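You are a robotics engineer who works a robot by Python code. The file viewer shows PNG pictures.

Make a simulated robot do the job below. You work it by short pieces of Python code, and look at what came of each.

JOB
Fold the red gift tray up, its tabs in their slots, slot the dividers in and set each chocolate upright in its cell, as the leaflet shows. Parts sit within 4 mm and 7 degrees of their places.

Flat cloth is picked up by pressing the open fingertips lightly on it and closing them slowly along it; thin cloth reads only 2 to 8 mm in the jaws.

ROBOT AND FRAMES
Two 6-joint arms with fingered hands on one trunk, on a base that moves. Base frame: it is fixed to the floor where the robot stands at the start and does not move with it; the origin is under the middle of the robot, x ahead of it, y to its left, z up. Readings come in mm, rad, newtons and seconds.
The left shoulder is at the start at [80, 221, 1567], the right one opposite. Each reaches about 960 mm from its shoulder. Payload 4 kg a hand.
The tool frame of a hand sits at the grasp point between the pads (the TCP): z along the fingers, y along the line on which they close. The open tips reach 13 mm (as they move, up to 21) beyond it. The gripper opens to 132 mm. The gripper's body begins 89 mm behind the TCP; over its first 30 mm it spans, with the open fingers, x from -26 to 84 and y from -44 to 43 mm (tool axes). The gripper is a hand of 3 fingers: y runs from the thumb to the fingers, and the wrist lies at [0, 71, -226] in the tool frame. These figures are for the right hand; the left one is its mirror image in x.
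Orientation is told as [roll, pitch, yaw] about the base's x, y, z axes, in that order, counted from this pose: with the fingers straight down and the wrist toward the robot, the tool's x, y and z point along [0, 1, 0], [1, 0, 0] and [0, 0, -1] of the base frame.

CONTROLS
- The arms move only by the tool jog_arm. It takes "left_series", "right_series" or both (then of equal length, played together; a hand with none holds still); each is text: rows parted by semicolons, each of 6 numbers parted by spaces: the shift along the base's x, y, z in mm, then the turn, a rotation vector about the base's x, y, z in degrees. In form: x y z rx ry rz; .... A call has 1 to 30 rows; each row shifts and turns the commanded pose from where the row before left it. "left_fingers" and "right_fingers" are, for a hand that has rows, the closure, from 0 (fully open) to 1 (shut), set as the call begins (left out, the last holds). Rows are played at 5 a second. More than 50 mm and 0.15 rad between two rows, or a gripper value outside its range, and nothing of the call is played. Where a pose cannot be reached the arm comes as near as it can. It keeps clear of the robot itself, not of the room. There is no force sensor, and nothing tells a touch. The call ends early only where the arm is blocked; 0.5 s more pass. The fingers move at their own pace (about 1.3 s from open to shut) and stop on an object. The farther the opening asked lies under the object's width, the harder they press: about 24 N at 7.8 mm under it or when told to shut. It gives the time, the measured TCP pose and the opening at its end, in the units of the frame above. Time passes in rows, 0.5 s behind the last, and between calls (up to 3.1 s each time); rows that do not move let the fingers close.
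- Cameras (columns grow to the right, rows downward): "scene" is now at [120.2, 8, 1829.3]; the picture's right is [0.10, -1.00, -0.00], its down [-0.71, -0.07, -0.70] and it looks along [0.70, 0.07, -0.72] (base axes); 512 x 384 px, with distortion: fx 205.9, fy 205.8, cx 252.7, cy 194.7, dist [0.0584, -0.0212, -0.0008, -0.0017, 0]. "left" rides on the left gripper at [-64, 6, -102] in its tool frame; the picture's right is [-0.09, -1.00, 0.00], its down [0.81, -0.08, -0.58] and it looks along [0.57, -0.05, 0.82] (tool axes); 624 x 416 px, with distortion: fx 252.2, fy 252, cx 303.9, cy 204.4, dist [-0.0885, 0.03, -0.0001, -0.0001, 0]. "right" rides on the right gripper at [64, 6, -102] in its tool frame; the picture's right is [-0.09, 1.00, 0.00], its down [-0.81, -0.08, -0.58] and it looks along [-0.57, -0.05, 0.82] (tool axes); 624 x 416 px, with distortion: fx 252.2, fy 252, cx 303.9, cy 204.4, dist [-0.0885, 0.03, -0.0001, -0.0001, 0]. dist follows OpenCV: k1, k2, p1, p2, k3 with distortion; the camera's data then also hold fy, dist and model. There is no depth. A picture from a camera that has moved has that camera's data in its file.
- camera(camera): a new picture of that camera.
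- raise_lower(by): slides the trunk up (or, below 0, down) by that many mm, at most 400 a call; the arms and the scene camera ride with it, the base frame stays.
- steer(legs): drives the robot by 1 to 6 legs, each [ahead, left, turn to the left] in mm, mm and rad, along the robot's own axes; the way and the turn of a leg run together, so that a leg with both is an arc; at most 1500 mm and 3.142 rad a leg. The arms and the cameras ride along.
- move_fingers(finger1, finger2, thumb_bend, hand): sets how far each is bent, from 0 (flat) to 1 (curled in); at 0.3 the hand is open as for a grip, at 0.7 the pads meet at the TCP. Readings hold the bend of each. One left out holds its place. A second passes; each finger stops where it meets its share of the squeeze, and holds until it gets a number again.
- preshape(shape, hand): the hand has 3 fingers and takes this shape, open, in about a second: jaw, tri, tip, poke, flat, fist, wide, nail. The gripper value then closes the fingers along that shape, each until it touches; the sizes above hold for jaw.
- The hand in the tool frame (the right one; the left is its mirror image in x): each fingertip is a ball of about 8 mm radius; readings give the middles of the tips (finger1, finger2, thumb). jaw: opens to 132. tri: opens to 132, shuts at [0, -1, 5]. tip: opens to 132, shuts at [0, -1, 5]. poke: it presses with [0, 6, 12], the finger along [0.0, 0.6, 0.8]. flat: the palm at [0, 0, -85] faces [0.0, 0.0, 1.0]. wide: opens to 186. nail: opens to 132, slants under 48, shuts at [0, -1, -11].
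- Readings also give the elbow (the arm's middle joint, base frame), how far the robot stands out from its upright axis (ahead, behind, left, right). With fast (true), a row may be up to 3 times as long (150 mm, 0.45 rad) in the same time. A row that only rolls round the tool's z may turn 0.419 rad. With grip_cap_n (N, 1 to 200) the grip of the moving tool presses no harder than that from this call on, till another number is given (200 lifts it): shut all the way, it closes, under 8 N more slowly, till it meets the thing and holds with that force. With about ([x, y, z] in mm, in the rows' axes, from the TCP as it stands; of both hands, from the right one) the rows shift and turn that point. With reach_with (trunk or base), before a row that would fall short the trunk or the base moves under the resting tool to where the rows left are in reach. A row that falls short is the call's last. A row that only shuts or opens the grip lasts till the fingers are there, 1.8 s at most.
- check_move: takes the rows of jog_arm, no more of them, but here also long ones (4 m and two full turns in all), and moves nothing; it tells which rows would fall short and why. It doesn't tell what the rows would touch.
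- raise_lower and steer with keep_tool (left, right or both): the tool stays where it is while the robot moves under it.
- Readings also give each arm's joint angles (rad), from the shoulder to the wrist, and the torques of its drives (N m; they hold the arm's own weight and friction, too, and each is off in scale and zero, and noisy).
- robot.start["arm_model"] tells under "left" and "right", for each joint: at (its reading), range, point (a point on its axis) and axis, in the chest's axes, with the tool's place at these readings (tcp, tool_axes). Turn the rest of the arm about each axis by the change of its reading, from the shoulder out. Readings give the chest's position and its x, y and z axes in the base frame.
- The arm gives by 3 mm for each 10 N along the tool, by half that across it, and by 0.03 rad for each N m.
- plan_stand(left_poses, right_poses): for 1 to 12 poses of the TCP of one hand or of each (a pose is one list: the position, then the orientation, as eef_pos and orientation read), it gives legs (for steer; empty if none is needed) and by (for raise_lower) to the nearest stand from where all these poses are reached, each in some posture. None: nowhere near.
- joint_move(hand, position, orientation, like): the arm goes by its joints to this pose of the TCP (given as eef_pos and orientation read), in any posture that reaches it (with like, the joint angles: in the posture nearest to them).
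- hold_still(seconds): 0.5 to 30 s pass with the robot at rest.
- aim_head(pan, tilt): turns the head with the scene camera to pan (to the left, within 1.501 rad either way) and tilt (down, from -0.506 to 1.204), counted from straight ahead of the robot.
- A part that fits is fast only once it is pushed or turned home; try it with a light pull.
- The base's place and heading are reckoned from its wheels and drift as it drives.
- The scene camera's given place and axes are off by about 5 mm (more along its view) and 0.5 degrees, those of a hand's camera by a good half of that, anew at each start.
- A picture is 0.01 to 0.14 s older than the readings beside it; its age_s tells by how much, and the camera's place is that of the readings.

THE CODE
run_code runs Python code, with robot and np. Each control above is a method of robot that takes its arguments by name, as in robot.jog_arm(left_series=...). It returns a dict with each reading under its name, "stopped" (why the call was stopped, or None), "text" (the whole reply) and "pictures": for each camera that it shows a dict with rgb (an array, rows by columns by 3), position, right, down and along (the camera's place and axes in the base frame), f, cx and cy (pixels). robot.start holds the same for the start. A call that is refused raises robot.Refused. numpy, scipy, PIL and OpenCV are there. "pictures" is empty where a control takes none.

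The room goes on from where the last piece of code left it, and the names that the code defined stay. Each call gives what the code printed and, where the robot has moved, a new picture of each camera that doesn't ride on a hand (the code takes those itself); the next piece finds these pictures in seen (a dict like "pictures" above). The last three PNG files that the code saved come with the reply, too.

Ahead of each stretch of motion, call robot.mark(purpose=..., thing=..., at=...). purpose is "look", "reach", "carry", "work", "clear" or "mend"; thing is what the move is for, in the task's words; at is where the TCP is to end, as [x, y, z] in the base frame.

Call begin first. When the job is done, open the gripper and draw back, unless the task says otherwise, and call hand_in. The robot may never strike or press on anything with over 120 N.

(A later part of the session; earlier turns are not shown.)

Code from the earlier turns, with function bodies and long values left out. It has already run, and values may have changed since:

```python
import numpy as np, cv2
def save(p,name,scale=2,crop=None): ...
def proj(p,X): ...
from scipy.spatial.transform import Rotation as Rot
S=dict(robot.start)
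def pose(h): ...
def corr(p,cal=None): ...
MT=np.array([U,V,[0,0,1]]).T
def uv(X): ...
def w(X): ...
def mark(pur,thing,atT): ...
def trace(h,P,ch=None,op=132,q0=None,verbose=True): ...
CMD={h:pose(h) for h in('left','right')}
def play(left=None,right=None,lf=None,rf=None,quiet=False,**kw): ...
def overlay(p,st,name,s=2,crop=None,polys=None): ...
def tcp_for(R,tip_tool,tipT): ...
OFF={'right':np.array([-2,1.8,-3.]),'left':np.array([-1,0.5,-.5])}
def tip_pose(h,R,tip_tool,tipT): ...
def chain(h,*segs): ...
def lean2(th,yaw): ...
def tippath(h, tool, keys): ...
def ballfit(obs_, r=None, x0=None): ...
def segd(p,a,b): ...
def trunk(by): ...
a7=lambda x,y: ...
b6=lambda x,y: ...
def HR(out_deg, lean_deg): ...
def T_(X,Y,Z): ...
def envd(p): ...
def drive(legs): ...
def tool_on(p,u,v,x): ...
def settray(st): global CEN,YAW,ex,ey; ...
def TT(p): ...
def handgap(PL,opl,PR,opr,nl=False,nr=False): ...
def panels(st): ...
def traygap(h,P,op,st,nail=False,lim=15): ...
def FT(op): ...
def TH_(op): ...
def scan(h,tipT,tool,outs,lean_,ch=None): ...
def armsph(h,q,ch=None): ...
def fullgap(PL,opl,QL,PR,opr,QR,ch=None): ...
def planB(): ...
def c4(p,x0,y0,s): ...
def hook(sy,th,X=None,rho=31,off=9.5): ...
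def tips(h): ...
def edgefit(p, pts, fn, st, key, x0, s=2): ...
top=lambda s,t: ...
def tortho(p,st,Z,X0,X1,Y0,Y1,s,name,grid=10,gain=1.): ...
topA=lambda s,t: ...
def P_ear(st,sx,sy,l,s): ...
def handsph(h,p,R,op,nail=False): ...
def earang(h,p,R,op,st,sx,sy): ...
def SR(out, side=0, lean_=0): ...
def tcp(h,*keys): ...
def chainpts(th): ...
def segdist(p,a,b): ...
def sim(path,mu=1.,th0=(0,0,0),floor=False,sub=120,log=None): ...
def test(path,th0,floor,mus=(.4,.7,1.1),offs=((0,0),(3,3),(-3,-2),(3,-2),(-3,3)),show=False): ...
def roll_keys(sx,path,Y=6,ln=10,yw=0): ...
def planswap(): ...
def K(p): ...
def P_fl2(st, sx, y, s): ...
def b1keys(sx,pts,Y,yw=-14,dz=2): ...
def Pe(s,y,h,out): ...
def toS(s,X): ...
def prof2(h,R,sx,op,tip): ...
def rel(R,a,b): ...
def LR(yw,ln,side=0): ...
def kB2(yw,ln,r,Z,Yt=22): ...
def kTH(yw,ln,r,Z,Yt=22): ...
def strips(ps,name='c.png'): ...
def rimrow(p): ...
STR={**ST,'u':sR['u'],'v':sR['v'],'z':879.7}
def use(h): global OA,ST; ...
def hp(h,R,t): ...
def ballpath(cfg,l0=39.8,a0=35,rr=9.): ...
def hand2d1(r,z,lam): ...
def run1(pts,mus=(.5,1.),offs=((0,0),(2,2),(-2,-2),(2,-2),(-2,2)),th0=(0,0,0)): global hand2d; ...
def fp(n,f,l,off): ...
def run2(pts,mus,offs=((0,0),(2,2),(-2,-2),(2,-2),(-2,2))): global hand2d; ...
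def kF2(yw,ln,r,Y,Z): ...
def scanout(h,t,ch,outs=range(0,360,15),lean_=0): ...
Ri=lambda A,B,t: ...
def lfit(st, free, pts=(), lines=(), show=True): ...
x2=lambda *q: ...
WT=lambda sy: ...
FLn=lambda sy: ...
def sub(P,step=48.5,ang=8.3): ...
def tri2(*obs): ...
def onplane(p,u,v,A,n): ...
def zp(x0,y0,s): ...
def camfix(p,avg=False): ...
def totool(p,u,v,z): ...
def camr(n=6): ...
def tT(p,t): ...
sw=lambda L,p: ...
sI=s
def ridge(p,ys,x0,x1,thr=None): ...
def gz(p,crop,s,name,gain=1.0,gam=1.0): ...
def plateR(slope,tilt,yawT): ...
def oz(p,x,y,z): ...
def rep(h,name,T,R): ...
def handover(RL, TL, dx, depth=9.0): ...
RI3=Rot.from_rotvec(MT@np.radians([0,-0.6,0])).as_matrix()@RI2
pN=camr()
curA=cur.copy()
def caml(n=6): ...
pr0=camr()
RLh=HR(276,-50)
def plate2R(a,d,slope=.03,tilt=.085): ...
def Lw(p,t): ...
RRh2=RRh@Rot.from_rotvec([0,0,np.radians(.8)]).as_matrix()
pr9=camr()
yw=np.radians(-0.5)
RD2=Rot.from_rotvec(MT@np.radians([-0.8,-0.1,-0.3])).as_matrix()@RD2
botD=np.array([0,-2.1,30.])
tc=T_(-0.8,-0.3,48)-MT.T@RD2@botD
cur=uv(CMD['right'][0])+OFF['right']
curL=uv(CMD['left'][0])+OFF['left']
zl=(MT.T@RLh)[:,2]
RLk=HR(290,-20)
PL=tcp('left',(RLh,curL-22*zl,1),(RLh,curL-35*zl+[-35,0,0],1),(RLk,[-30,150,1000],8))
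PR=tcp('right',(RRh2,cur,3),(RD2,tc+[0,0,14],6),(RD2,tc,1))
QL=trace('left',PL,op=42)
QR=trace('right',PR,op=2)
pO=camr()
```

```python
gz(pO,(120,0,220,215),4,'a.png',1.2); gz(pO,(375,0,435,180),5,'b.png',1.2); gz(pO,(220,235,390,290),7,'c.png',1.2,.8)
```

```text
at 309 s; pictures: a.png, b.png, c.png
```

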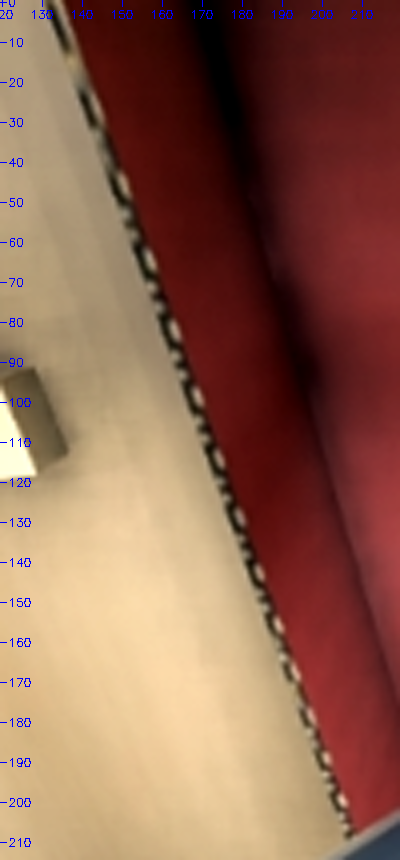

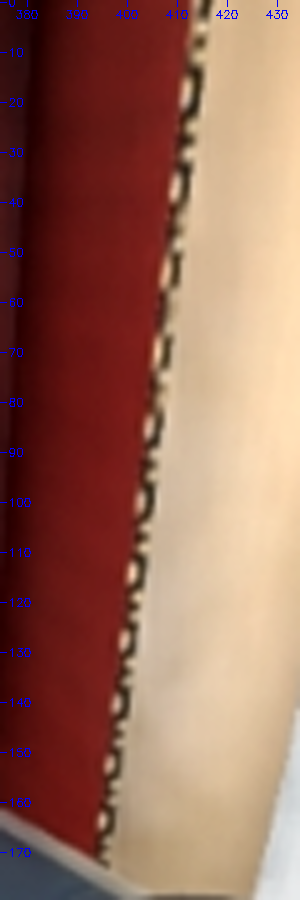

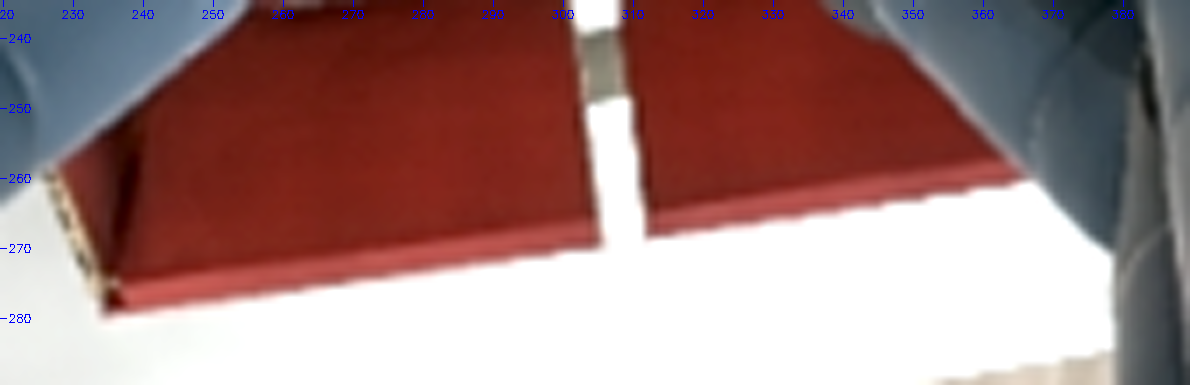

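```python
for z in (865,866,867):
    print(z,'far',[TT(oz(pO,x,y,z))[:2].round(1).tolist() for x,y in ((136,8),(156,63),(178,128),(205,200),(230,268))],'near',[TT(oz(pO,x,y,z))[:2].round(1).tolist() for x,y in ((414,8),(407.5,62),(401,118),(395.5,168))])
for z in (866.5,867.5,868.5): print(z,'end rim inner',[TT(oz(pO,x,y,z))[:2].round(1).tolist() for x,y in ((240,275),(300,266),(360,257))],'outer',[TT(oz(pO,x,y,z))[:2].round(1).tolist() for x,y in ((240,279),(300,270),(360,261.2))])
rr=ridge(pO,[10,60,110,260],262,325)
for y,x,wd in list(rr)+[(306.8,313.6,0)]: t=totool(pO,x,y,-5.5); print(t,wd,tT(pO,t).round(1))
for y in (10,40,70,100): print(y, pO['rgb'][y,268:300,2])
```

```text
865 far [[77.6, 59.7], [56.5, 59.2], [25.0, 59.1], [-21.9, 57.8], [-86.5, 57.5]] near [[69.7, -64.0], [46.7, -64.1], [17.5, -64.6], [-14.8, -65.5]]
866 far [[77.5, 59.3], [56.5, 58.8], [25.3, 58.7], [-21.2, 57.5], [-85.4, 57.1]] near [[69.6, -63.5], [46.8, -63.6], [17.8, -64.1], [-14.3, -65.0]]
867 far [[77.4, 58.9], [56.6, 58.4], [25.5, 58.3], [-20.6, 57.1], [-84.3, 56.7]] near [[69.6, -63.0], [46.9, -63.1], [18.2, -63.6], [-13.7, -64.5]]
866.5 end rim inner [[-94.3, 51.2], [-92.8, 2.8], [-92.0, -46.2]] outer [[-99.2, 52.3], [-97.6, 3.2], [-97.0, -46.6]]
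867.5 end rim inner [[-93.2, 50.8], [-91.7, 2.8], [-90.8, -45.9]] outer [[-98.0, 51.9], [-96.4, 3.2], [-95.9, -46.2]]
868.5 end rim inner [[-92.0, 50.5], [-90.5, 2.8], [-89.7, -45.5]] outer [[-96.8, 51.5], [-95.2, 3.2], [-94.7, -45.8]]
[69.12  1.47 -5.5 ] 10.64166745978871 [69.1  1.3 83. ]
[55.05  1.53 -5.5 ] 9.509665621734587 [55.   0.9 83. ]
[38.34  1.51 -5.5 ] 8.835724701079034 [38.3  0.6 83. ]
[-42.06   1.78  -5.5 ] 6.250400100025004 [-42.   -1.3  83.1]
[-87.77   2.12  -5.5 ] 0 [-87.7  -2.5  83.1]
10 [ 65  66  63  76 154 219 246 248 249 249 249 250 249 249 245 111  71  74  74  73  72  71  70  70  70  69  69  69  70  70  70  70]
40 [ 65  66  66  68  70  70  69  79 151 232 246 249 250 250 251 251 249 249 152  79  72  75  76  76  77  78  77  79  79  80  80  80]
70 [ 56  58  59  60  60  61  61  62  64  65  62  77 154 208 224 224 226 230 230 233 232 176  92  68  70  70  71  71  72  72  72  74]
100 [ 54  54  55  54  56  57  58  58  59  59  60  60  61  61  60  72 141 200 208 206 204 205 205 202 179 110  69  67  70  69  70  70]
at 309 s; pictures: none, as the robot has not moved
```

```python
RD3=Rot.from_rotvec(MT@np.radians([0,0,-0.4])).as_matrix()@RD2
cur=uv(CMD['right'][0])+OFF['right']
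mark('mend','long divider',cur+[0,-3,-46])
play(right=tcp('right',(RD3,cur+[-0.3,-2.9,-3],1),(RD3,cur+[-0.3,-2.9,-22],1),(RD3,cur+[-0.3,-2.9,-41],2)),grip_cap_n=7)
pP=camr(); overlay(pP,sI,'a.png',2); print(uv(pP['P0']),tT(pP,botD))
def edgefit(p,ys,xa,xb,side):
    # red/non-red boundary (inner edge of a rim); side=+1: red lies at larger x
    out=[]
    for y in ys:
        r=p['rgb'][y-2:y+3].astype(float).mean(0); red=(r[:,0]-r[:,1])/(r.sum(1)+20)
        xs=np.arange(xa,xb); m=red[xs]>.22
        idx=np.where(m[1:]&~m[:-1])[0] if side>0 else np.where(m[:-1]&~m[1:])[0]
        if len(idx): out.append((xs[idx[0 if side>0 else -1]]+.5,y))
    return out
def rimrep(p,z=866):
    for nm,xa,xb,sd in (('far',20,230,1),('near',380,560,-1)):
        E=np.array([TT(oz(p,x,y,z))[:2] for x,y in edgefit(p,range(8,170,8),xa,xb,sd)]); c=np.polyfit(E[:,0],E[:,1],1); print(nm,'Y0 %.2f yaw %.2f'%(c[1],np.degrees(c[0])),'res',np.std(E[:,1]-np.polyval(c,E[:,0])).round(2))
rimrep(pO); rimrep(pP)
rr=ridge(pP,[10,60,110,260,290],262,325)
for y,x,wd in rr: t=totool(pP,x,y,-5.5); print(t,wd,tT(pP,t).round(1))
for y in (10,40,70,100): print(y, pP['rgb'][y,268:300,2])
```

```text
right T [191.36 154.18 861.6 ] err [-8.97 -0.68  1.74] rerr [0.83 0.15 0.24] z [-0.   -0.11 -0.99] y [-0.   -0.99  0.11] w 1.1 bend [0.7, 0.7, 0.72] q [-0.75  0.17  0.    1.27 -0.45 -1.03 -2.25]
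   tips tool [[12.3, 6.4, 5.1], [-12.6, 8.4, 4.5], [0.7, -9.4, 3.5]] table [[203.6, 147.2, 857.2], [178.7, 145.3, 858.1], [192.1, 163.1, 857.1]]
[191.43 154.96 861.65] [ 0.   -5.87  7.17]
far Y0 57.43 yaw 0.74 res 0.3
near Y0 -63.85 yaw 1.21 res 0.23
far Y0 56.77 yaw 0.50 res 0.26
near Y0 -65.86 yaw 1.03 res 0.24
[69.2   0.63 -5.5 ] 10.327968594335594 [69.2 -4.  42.8]
[55.11  0.86 -5.5 ] 9.539437719640764 [55.1 -4.3 42.8]
[38.38  1.08 -5.5 ] 8.483482268505487 [38.4 -4.7 42.8]
[-42.1    2.28  -5.5 ] 6.1274726515860465 [-42.1  -6.6  42.9]
[-69.37   2.56  -5.5 ] 5.1698781838316705 [-69.4  -7.2  43. ]
10 [ 36  92 199 242 241 241 241 241 241 241 242 218 120  54  48  51  51  50  50  51  51  51  52  53  54  54  55  56  56  56  57  57]
40 [ 39  40  40  42  39  67 176 241 241 240 241 242 242 244 242 191  92  46  47  48  49  49  51  51  50  52  53  53  54  56  58  59]
70 [ 38  38  40  40  40  39  40  39  39  48 119 217 222 221 221 222 220 221 220 157  52  20  24  25  26  28  30  32  34  37  40  42]
100 [ 42  41  40  40  40  39  39  39  38  38  40  40  38  36  76 172 193 192 189 188 188 189 192 126  39  16  20  20  21  24  24  25]
at 310 s; pictures: scene, a.png
```

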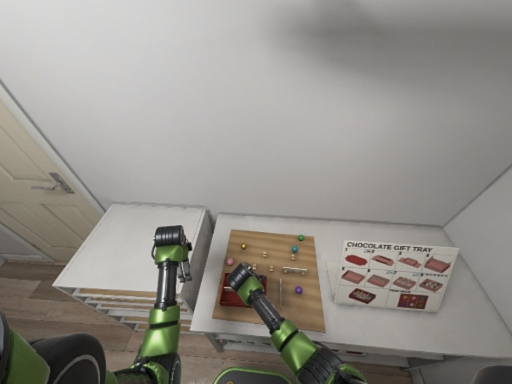

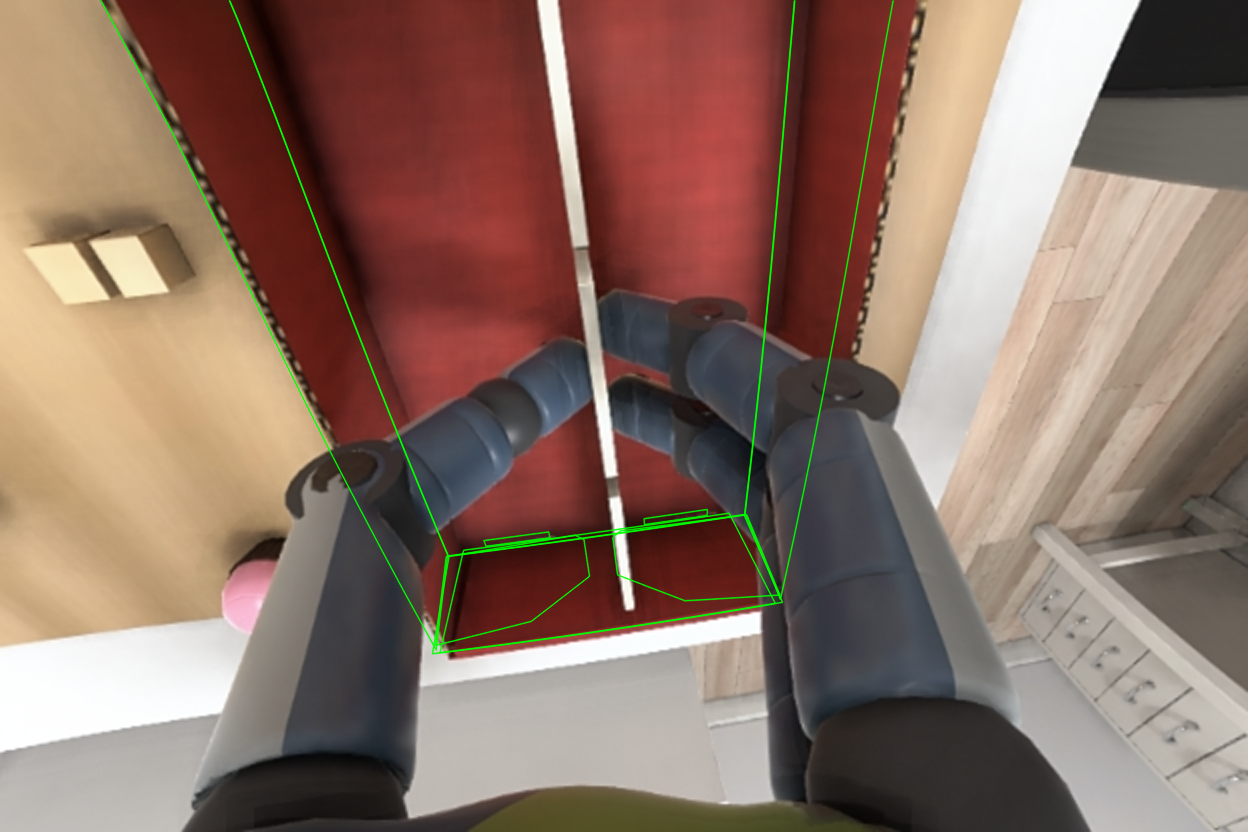

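```python
RD4=Rot.from_rotvec(MT@np.radians([0,0,-0.5])).as_matrix()@RD3
cur=uv(CMD['right'][0])+OFF['right']
play(right=tcp('right',(RD4,cur+[-0.3,1.0,-2.5],1),(RD4,cur+[-0.3,1.0,-7.2],2)))
pQ=camr(); save(pQ,'a.png',2); print(uv(pQ['P0']),tT(pQ,botD)); rimrep(pQ)
rr=ridge(pQ,[10,60,110,260,290],262,325)
for y,x,wd in rr: print(totool(pQ,x,y,-6.5),wd,TT(oz(pQ,x,y,862)).round(1))
for y in (10,40,70,100): print(y, pQ['rgb'][y,266:300,2])
print('cam',TT(uv(corr(pQ)['position'])))
def ends(p,rr):
    g=p['rgb'][...,1].astype(float); xs=lambda y:np.polyval(np.polyfit(rr[:,0],rr[:,1],1),y)
    d=np.diff([np.interp(xs(y),np.arange(624),g[y]) for y in range(0,325)]); ed=[]
    for a,b,sg in ((112,130,-1),(232,245,-1),(245,258,1),(298,316,-1)):
        dd=np.clip(sg*d[a:b],0,None)**2; ed.append((np.arange(a,b)+.5)@dd/dd.sum())
    return np.round(ed,1)
print(ends(pP,ridge(pP,[10,60,110,260,290],262,325)),ends(pQ,rr))
```

```text
right T [191.95 157.25 856.7 ] err [-8.08  1.39  4.04] rerr [0.83 0.14 0.4 ] z [-0.   -0.11 -0.99] y [-0.01 -0.99  0.11] w 1.7 bend [0.7, 0.7, 0.72] q [-0.75  0.18  0.    1.24 -0.46 -1.02 -2.23]
   tips tool [[12.3, 6.4, 5.1], [-12.6, 8.4, 4.5], [0.2, -7.6, 3.7]] table [[204.2, 150.2, 852.3], [179.3, 148.5, 853.2], [192.2, 164.4, 852.2]]
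[191.68 157.09 856.38] [ 0.23 -3.74  1.9 ]
far Y0 57.27 yaw 0.68 res 0.24
near Y0 -65.12 yaw 0.93 res 0.27
[69.19  0.06 -6.5 ] 10.184609951568266 [69.5 -1.7 37.6]
[55.24  0.45 -6.5 ] 9.294309919284906 [55.4 -2.1 37.6]
[38.66  0.9  -6.5 ] 8.457214906136173 [38.6 -2.6 37.6]
[-41.08   3.22  -6.5 ] 6.14163814240284 [-42.2  -5.1  37.6]
[-68.12   4.12  -6.5 ] 5.443886615272355 [-69.7  -6.   37.6]
10 [ 27  93 227 239 238 238 239 240 240 240 240 208  81  42  48  49  47  46  48  48  49  50  51  52  54  54  56  57  59  60  60  61  64  64]
40 [ 39  39  38  37  35  50 135 227 236 236 238 240 242 244 247 227 101  42  42  42  42  44  45  47  50  51  52  54  55  56  58  58  60  61]
70 [ 38  37  38  38  37  38  38  38  36  34  62 165 225 226 224 225 224 221 224 222 122  36  20  24  26  27  28  30  33  34  37  41  41  44]
100 [ 41  41  42  41  41  39  38  37  38  38  38  37  36  36  36  68 158 194 194 194 196 197 199 202 149  48  12  16  18  19  20  22  24  25]
cam [ 62.51  -0.03 132.82]
[122.8 238.1 248.1 304.6] [122.5 239.1 249.5 306.7]
at 311 s; pictures: scene, a.png
```

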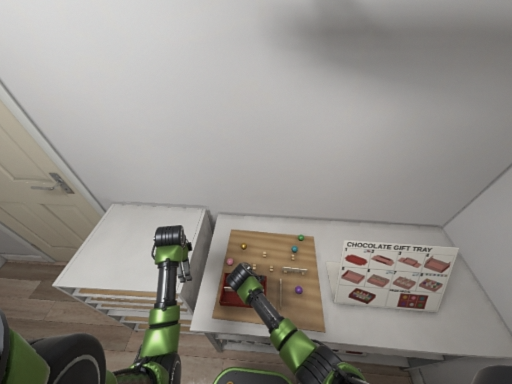

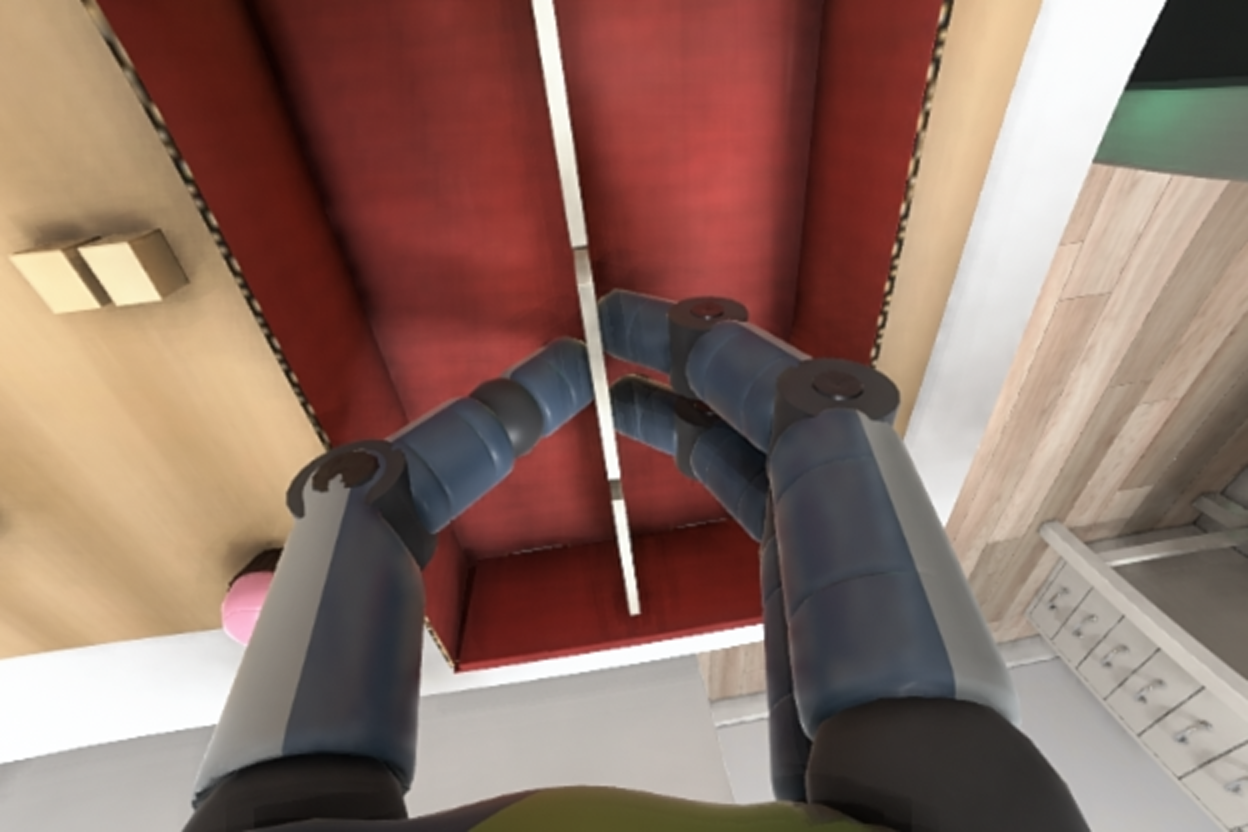

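```python
mark('clear','long divider',uv(pQ['P0']))
play(right=[CMD['right']]*3,rf=1-26/132)
pR=camr(); save(pR,'a.png',2); rimrep(pR)
rr=ridge(pR,[10,60,110,260,290],262,325); print([TT(oz(pR,x,y,862))[:2].round(1).tolist() for y,x,wd in rr])
print(tT(pN,[0,0,0]), uv(pN['P0']), uv(CMD['right'][0]), curA)
```

```text
right T [191.71 157.69 852.9 ] err [-8.32  1.83  0.24] rerr [0.72 0.03 0.41] z [ 0.   -0.11 -0.99] y [-0.01 -0.99  0.11] w 25.7 bend [0.62, 0.63, 0.63] q [-0.75  0.18  0.    1.23 -0.46 -1.01 -2.23]
   tips tool [[11.7, 20.6, 4.9], [-11.9, 19.6, 4.7], [-0.1, -22.4, 4.4]] table [[203.3, 136.6, 850.4], [179.7, 137.8, 850.4], [191.8, 179.4, 846.0]]
far Y0 57.74 yaw 0.47 res 0.2
near Y0 -64.63 yaw 0.86 res 0.26
[[68.3, -1.7], [54.8, -2.1], [38.6, -2.6], [-39.0, -5.0], [-65.5, -5.9]]
[160.44  29.99  25.82] [352.19 188.09 850.26] [200.03 155.86 852.66] [352.  188.  850.5]
at 313 s; pictures: scene, a.png
```

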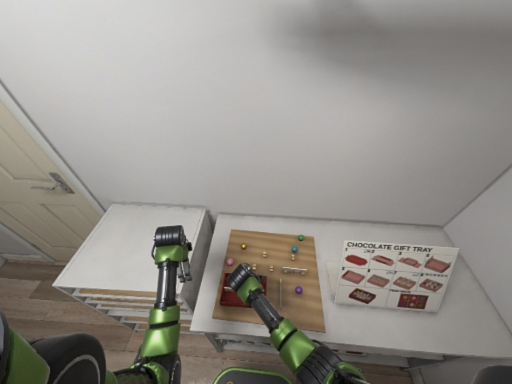

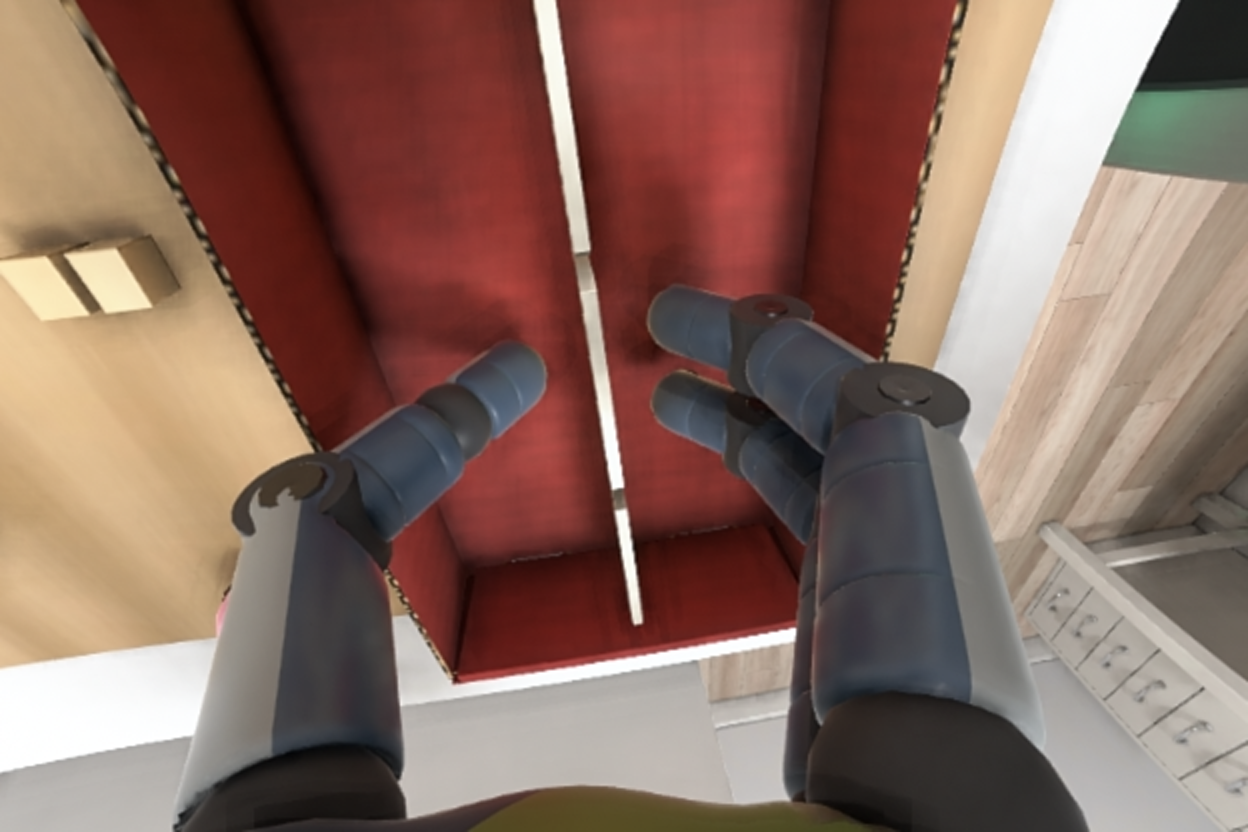

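```python
sJ=dict(sI); sJ.update(u=191.0,v=156.0,yaw=0.2); STR.update(sJ); use('right')
OFF['right']=np.array([-8.6,3.0,0.7])
cur=uv(CMD['right'][0])+OFF['right']
P=sub(tcp('right',(RD4,cur+[0,0,20],1),(RD4,cur+[2,0,44],1),(Ri(RD4,RI3,.9),[340,186,905],10),(RI3,[352,188,884],2)))
Q=trace('right',P,op=26)
mark('reach','short divider',[352,188,884])
play(right=P)
pT=camr(); save(pT,'a.png',2); print(uv(pT['P0']))
rr=ridge(pT,[10,60,110,150,190],262,325); print([oz(pT,x,y,860)[:2].round(1).tolist() for y,x,wd in rr],[totool(pT,x,y,24)[:2].round(1).tolist() for y,x,wd in rr])
```

```text
right ikerr 0.0 maxdq 0.12 q6 -1.72 -1.0 q7 -2.32 -1.21 {'leaflet': (171, 'finger', 14), 'table': (12, 'finger', 0), 'cab': (242, 'hand', 0), 'wall': (352, 'fore', 14), 'div': (44, 'finger', 14)}
right T [350.65 187.7  883.5 ] err [-9.95  2.7   0.2 ] rerr [ 0.21 -0.91  0.22] z [-0.09  0.   -1.  ] y [-1.   -0.03  0.09] w 25.6 bend [0.62, 0.63, 0.63] q [-0.45  0.16  0.    1.34 -0.56 -1.75 -1.19]
   tips tool [[11.7, 20.6, 4.9], [-11.9, 19.6, 4.7], [-0.1, -22.4, 4.4]] table [[330.0, 175.5, 880.4], [330.4, 199.1, 880.6], [372.6, 188.4, 877.1]]
[350.5  187.97 883.47]
[[349.7, 116.9], [350.1, 135.2], [350.6, 156.9], [351.1, 177.6], [351.6, 202.3]] [[71.1, 0.4], [52.7, -0.4], [30.9, -1.4], [10.2, -2.5], [-14.6, -3.6]]
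at 316 s; pictures: scene, a.png
```

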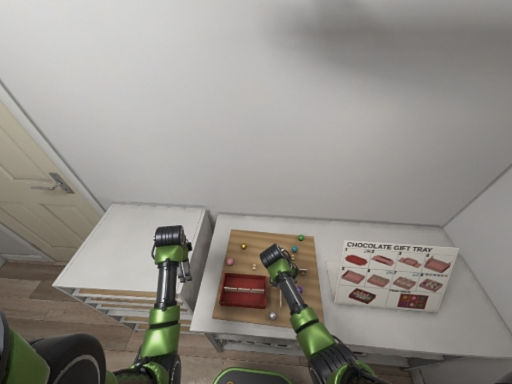

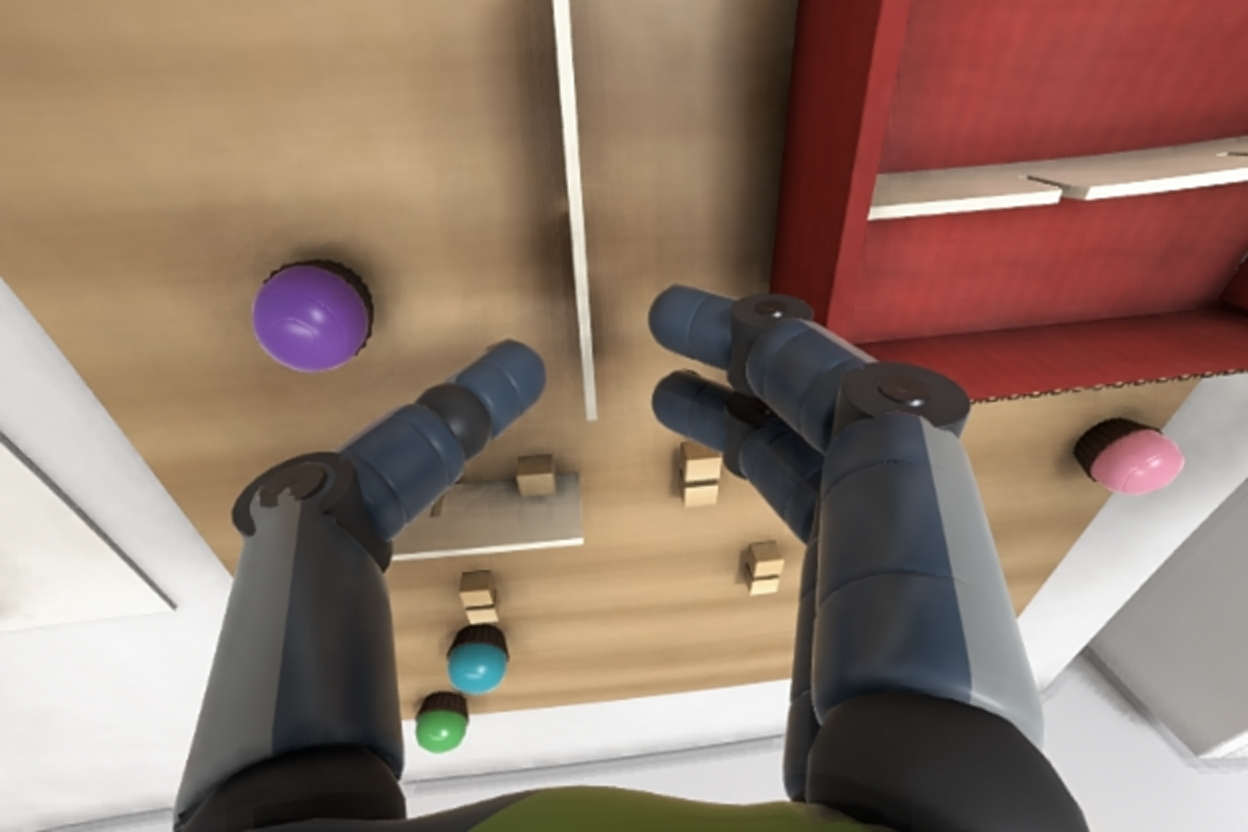

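```python
RI4=Rot.from_rotvec(MT@np.radians([0,0,-0.7])).as_matrix()@RI3
cur=uv(CMD['right'][0])+OFF['right']; tA=cur+[1.7,0,-29]
mark('reach','short divider',tA)
play(right=tcp('right',(RI4,cur+[1.7,0,-14],1),(RI4,tA,2)),rf=1-18/132)
pU=camr(); rr=ridge(pU,[10,60,110,150,220],262,325); print(uv(pU['P0']),[totool(pU,x,y,-6)[:2].round(1).tolist() for y,x,wd in rr])
y0=np.polyval(np.polyfit(*np.array([totool(pU,x,y,-6)[:2] for y,x,wd in rr]).T,1),0); print(y0)
assert abs(y0-1.6)<2.2
play(right=[CMD['right']]*2,rf=1,grip_cap_n=12)
pV=camr(); save(pV,'a.png',2); gz(pV,(275,85,315,140),16,'b.png',1.5)
for y in (10,40,70,100): print(y, pV['rgb'][y,272:304,2])
```

```text
right T [352.16 185.79 853.7 ] err [-10.14   0.79  -0.6 ] rerr [ 0.03 -0.98  0.36] z [-0.09 -0.   -1.  ] y [-1.   -0.02  0.09] w 16.8 bend [0.64, 0.65, 0.65] q [-0.45  0.18  0.    1.24 -0.56 -1.67 -1.14]
   tips tool [[12.0, 17.2, 5.8], [-11.6, 16.7, 4.7], [-0.3, -18.3, 4.3]] table [[334.7, 173.5, 849.4], [334.9, 197.1, 850.5], [370.0, 186.4, 847.8]]
[351.59 185.56 854.16] [[68.8, 4.3], [54.9, 3.7], [38.3, 3.1], [22.6, 2.5], [-13.3, 1.2]]
1.6395091063347411
right T [353.59 185.9  855.  ] err [-8.71  0.9   0.7 ] rerr [ 0.03 -0.98  0.36] z [-0.09 -0.   -1.  ] y [-1.   -0.02  0.09] w 0.0 bend [0.7, 0.7, 0.71] q [-0.44  0.18  0.    1.24 -0.56 -1.67 -1.14]
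   tips tool [[11.7, 7.7, 6.1], [-12.0, 7.7, 4.7], [0.2, -7.8, 3.5]] table [[345.6, 174.1, 849.6], [345.3, 197.8, 851.0], [361.1, 185.8, 850.8]]
10 [ 55 106 204 230 229 228 229 229 229 230 232 212 124  96  98  97  97  97  96  98  98  98  99 100 102 104 104 104 105 105 105 106]
40 [ 49  50  49  46  54 120 211 228 227 227 227 227 227 229 227 134  86  85  85  86  86  86  86  87  88  88  88  90  92  92  94  94]
70 [ 53  54  53  52  52  51  47  47  56 128 215 222 221 221 220 221 223 222 146  85  80  82  81  81  81  81  82  82  83  83  84  85]
100 [ 51  53  52  50  49  48  46  48  47  46  44  38  69 174 218 218 216 215 215 214 212 168 100  83  84  84  85  85  86  85  86  87]
at 319 s; pictures: scene, a.png, b.png
```

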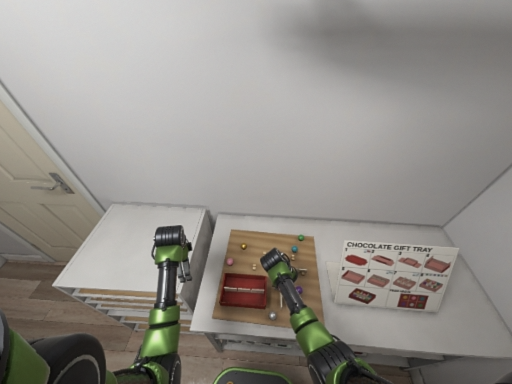

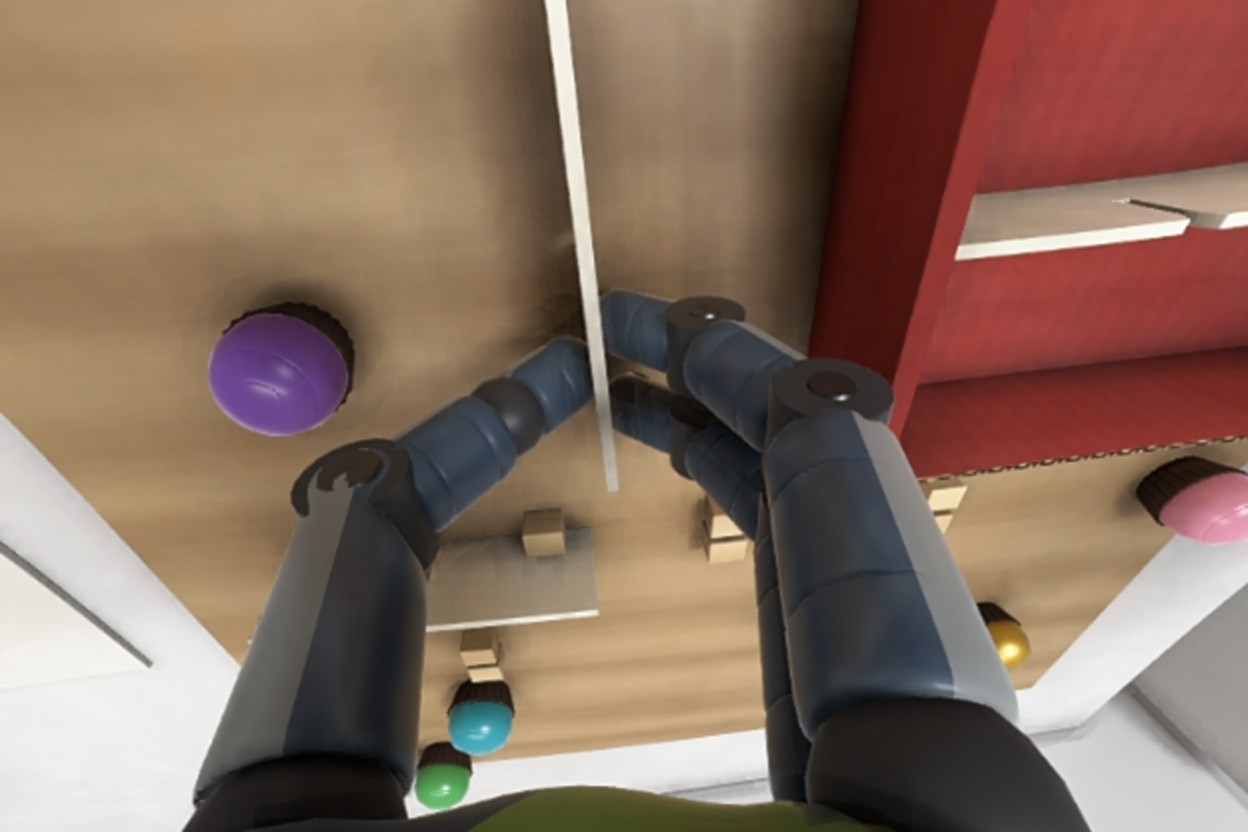

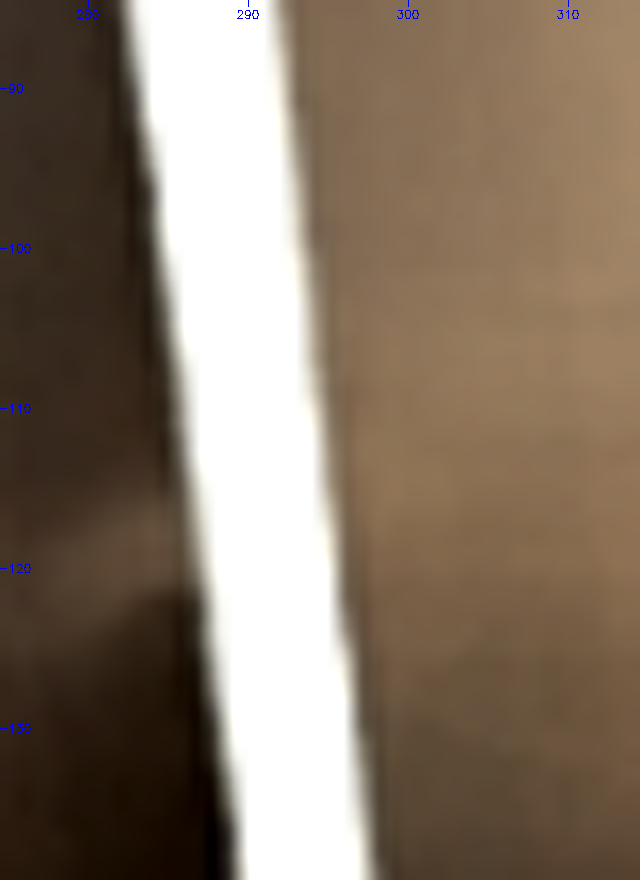

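```python
gz(pr0,(250,95,405,140),8,'b.png',1.3)
print([onplane(pr0,x/2-.25,y/2-.25,[351,160,0],np.array([1,-.022,0])).round(1).tolist() for x,y in ((514,257),(785,234),(790,209),(548,229))])
mark('carry','short divider',tA+[0,0,50])
play(right=tcp('right',(RI4,tA+[0,0,8],1),(RI4,tA+[-3,0,45],1)))
pW=camr(); save(pW,'a.png',2); rr=ridge(pW,[10,60,110,150,220],255,325); print([totool(pW,x,y,-5.2)[:2].round(1).tolist() for y,x,wd in rr],rr[:,2].round(1))
for y in (10,40,70,100): print(y, pW['rgb'][y,268:300,2])
gz(pW,(275,85,315,140),16,'c.png',1.5)
```

```text
[[352.2, 216.6, 856.5], [349.7, 99.5, 855.9], [349.7, 100.2, 820.4], [352.4, 221.5, 812.1]]
right T [350.81 186.99 898.1 ] err [-8.49  1.99 -1.2 ] rerr [ 0.08 -0.97  0.36] z [-0.09 -0.   -1.  ] y [-1.   -0.02  0.09] w 0.0 bend [0.7, 0.7, 0.71] q [-0.45  0.16  0.    1.4  -0.57 -1.79 -1.21]
   tips tool [[11.7, 6.7, 4.1], [-12.0, 7.7, 4.7], [0.2, -7.8, 3.5]] table [[344.0, 175.2, 894.6], [342.5, 198.9, 894.1], [358.3, 186.9, 893.9]]
[[69.1, 1.5], [55.0, 1.6], [38.2, 1.6], [22.3, 1.9], [-14.0, 2.0]] [9.9 9.  8.3 7.4 5.7]
10 [128 128 130 133 146 215 239 240 240 240 240 240 240 238 228 148 132 133 132 131 130 130 130 129 129 129 129 129 130 129 129 130]
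40 [110 110 110 112 112 112 113 117 152 219 238 238 238 238 237 238 238 233 158 116 114 116 116 116 117 118 118 118 116 116 115 116]
70 [126 125 125 124 124 122 123 123 123 123 125 128 141 211 230 231 230 230 230 229 227 195 137 120 120 120 119 120 118 118 119 119]
100 [116 116 116 115 116 117 117 116 115 115 114 113 112 111 112 116 143 215 228 228 228 228 227 227 213 156 114 111 112 111 111 111]
at 320 s; pictures: scene, b.png, a.png, c.png
```

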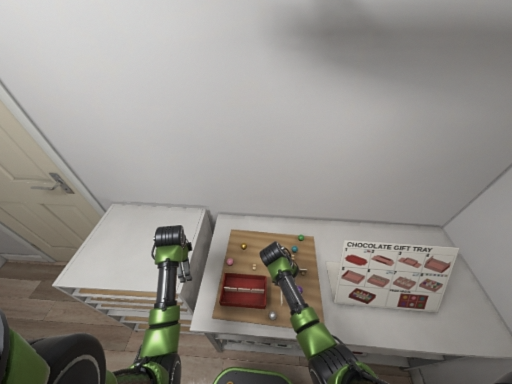

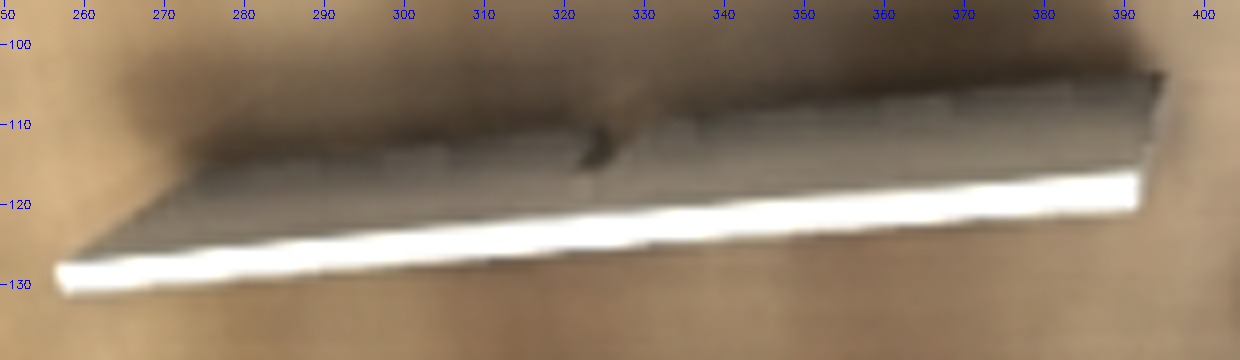

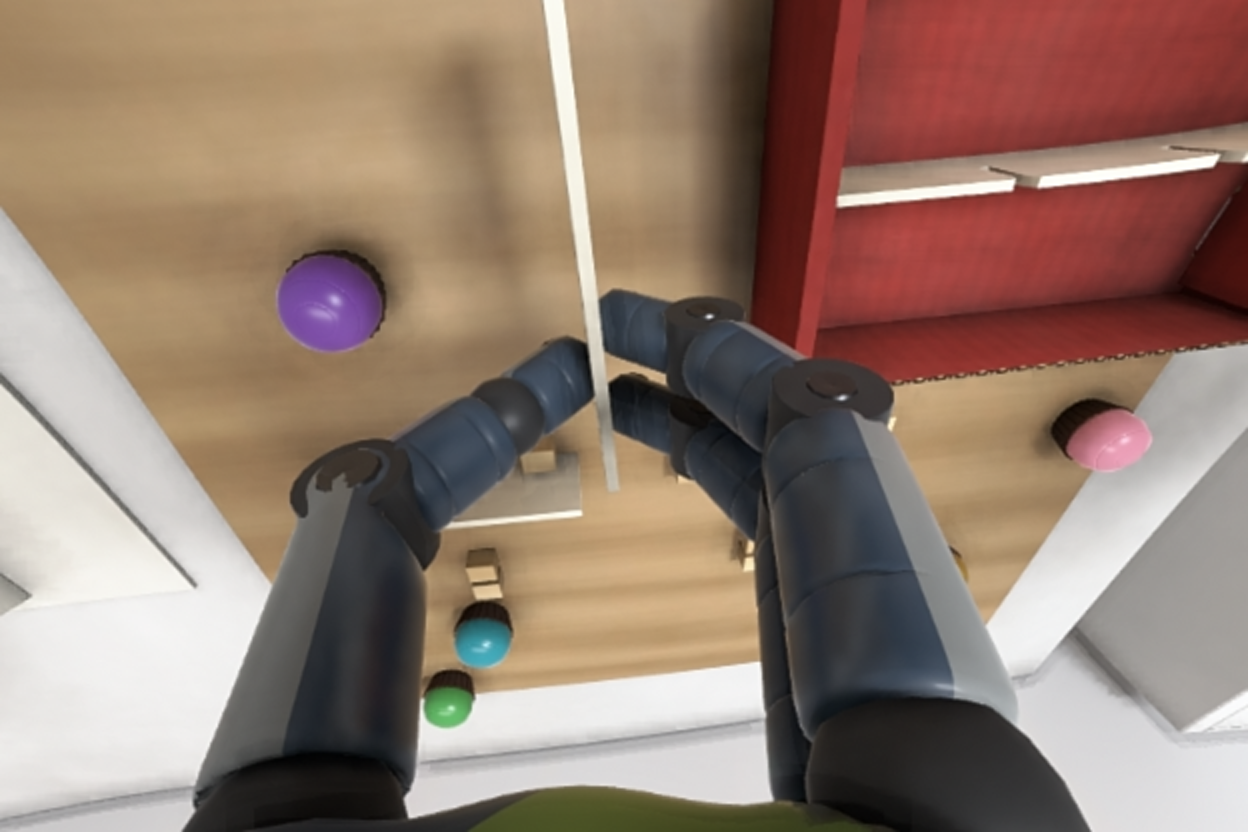

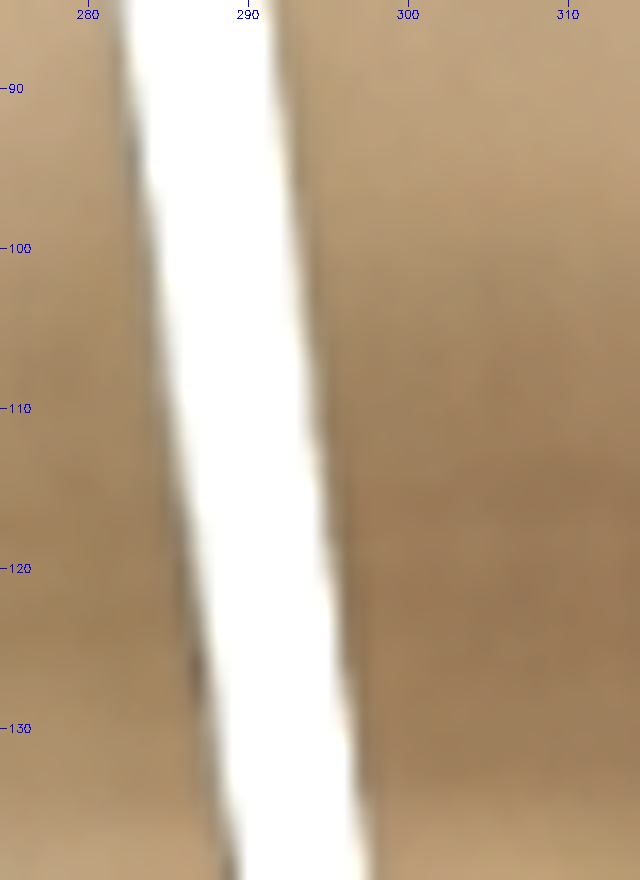

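```python
RI5=Rot.from_rotvec(MT@np.radians([-0.2,0.9,-0.4])).as_matrix()@plateR(-.006,.078,0.7)
slotA=np.array([27.,-1.1,30.3]); OFF['right']=np.array([-8.8,2.6,-0.8])
tc=T_(-32.5,0,48.5)-MT.T@RI5@slotA; print(tc)
P=sub(tcp('right',(Ri(RI4,RI5,.2),[325,186,910],1),(RI5,tc+[25,0,8],3),(RI5,tc,1)))
Q=trace('right',P,op=2); print(fullgap([pose('left')],42,[np.array(S['left_joint angles'])],P,2,Q))
mark('carry','short divider',tc)
play(right=P)
pX=camr(); save(pX,'a.png',2); print(uv(pX['P0']), tT(pX,slotA))
plX=caml(); c=proj(corr(plX),w(T_(-30,0,40)))[0]; print(c); gz(plX,(int(c[0])-60,int(c[1])-45,int(c[0])+60,int(c[1])+45),9,'b.png',1.2)
```

```text
[160.26 182.99 903.11]
right ikerr 0.0 maxdq 0.14 q6 -1.87 -1.77 q7 -1.22 -0.85 {'leaflet': (174, 'finger', 0), 'table': (60, 'finger', 0), 'cab': (216, 'finger', 5), 'wall': (351, 'fore', 0), 'div': (51, 'finger', 0)}
(65.1, 'wrist', 'wrist', 5)
right T [161.11 181.79 902.9 ] err [-7.94  1.4  -1.01] rerr [ 0.2  -1.12 -0.02] z [-0.07  0.   -1.  ] y [-1.    0.    0.07] w 0.0 bend [0.7, 0.7, 0.71] q [-0.78  0.5   0.    0.9  -0.45 -1.84 -0.83]
   tips tool [[11.7, 6.7, 4.1], [-12.0, 7.7, 4.7], [0.2, -7.8, 3.5]] table [[154.1, 170.1, 899.3], [153.1, 193.8, 898.8], [168.6, 181.6, 898.8]]
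[159.85 181.58 902.57] [-32.36  -1.28  47.82]
[283.64 245.7 ]
at 321 s; pictures: scene, a.png, b.png
```

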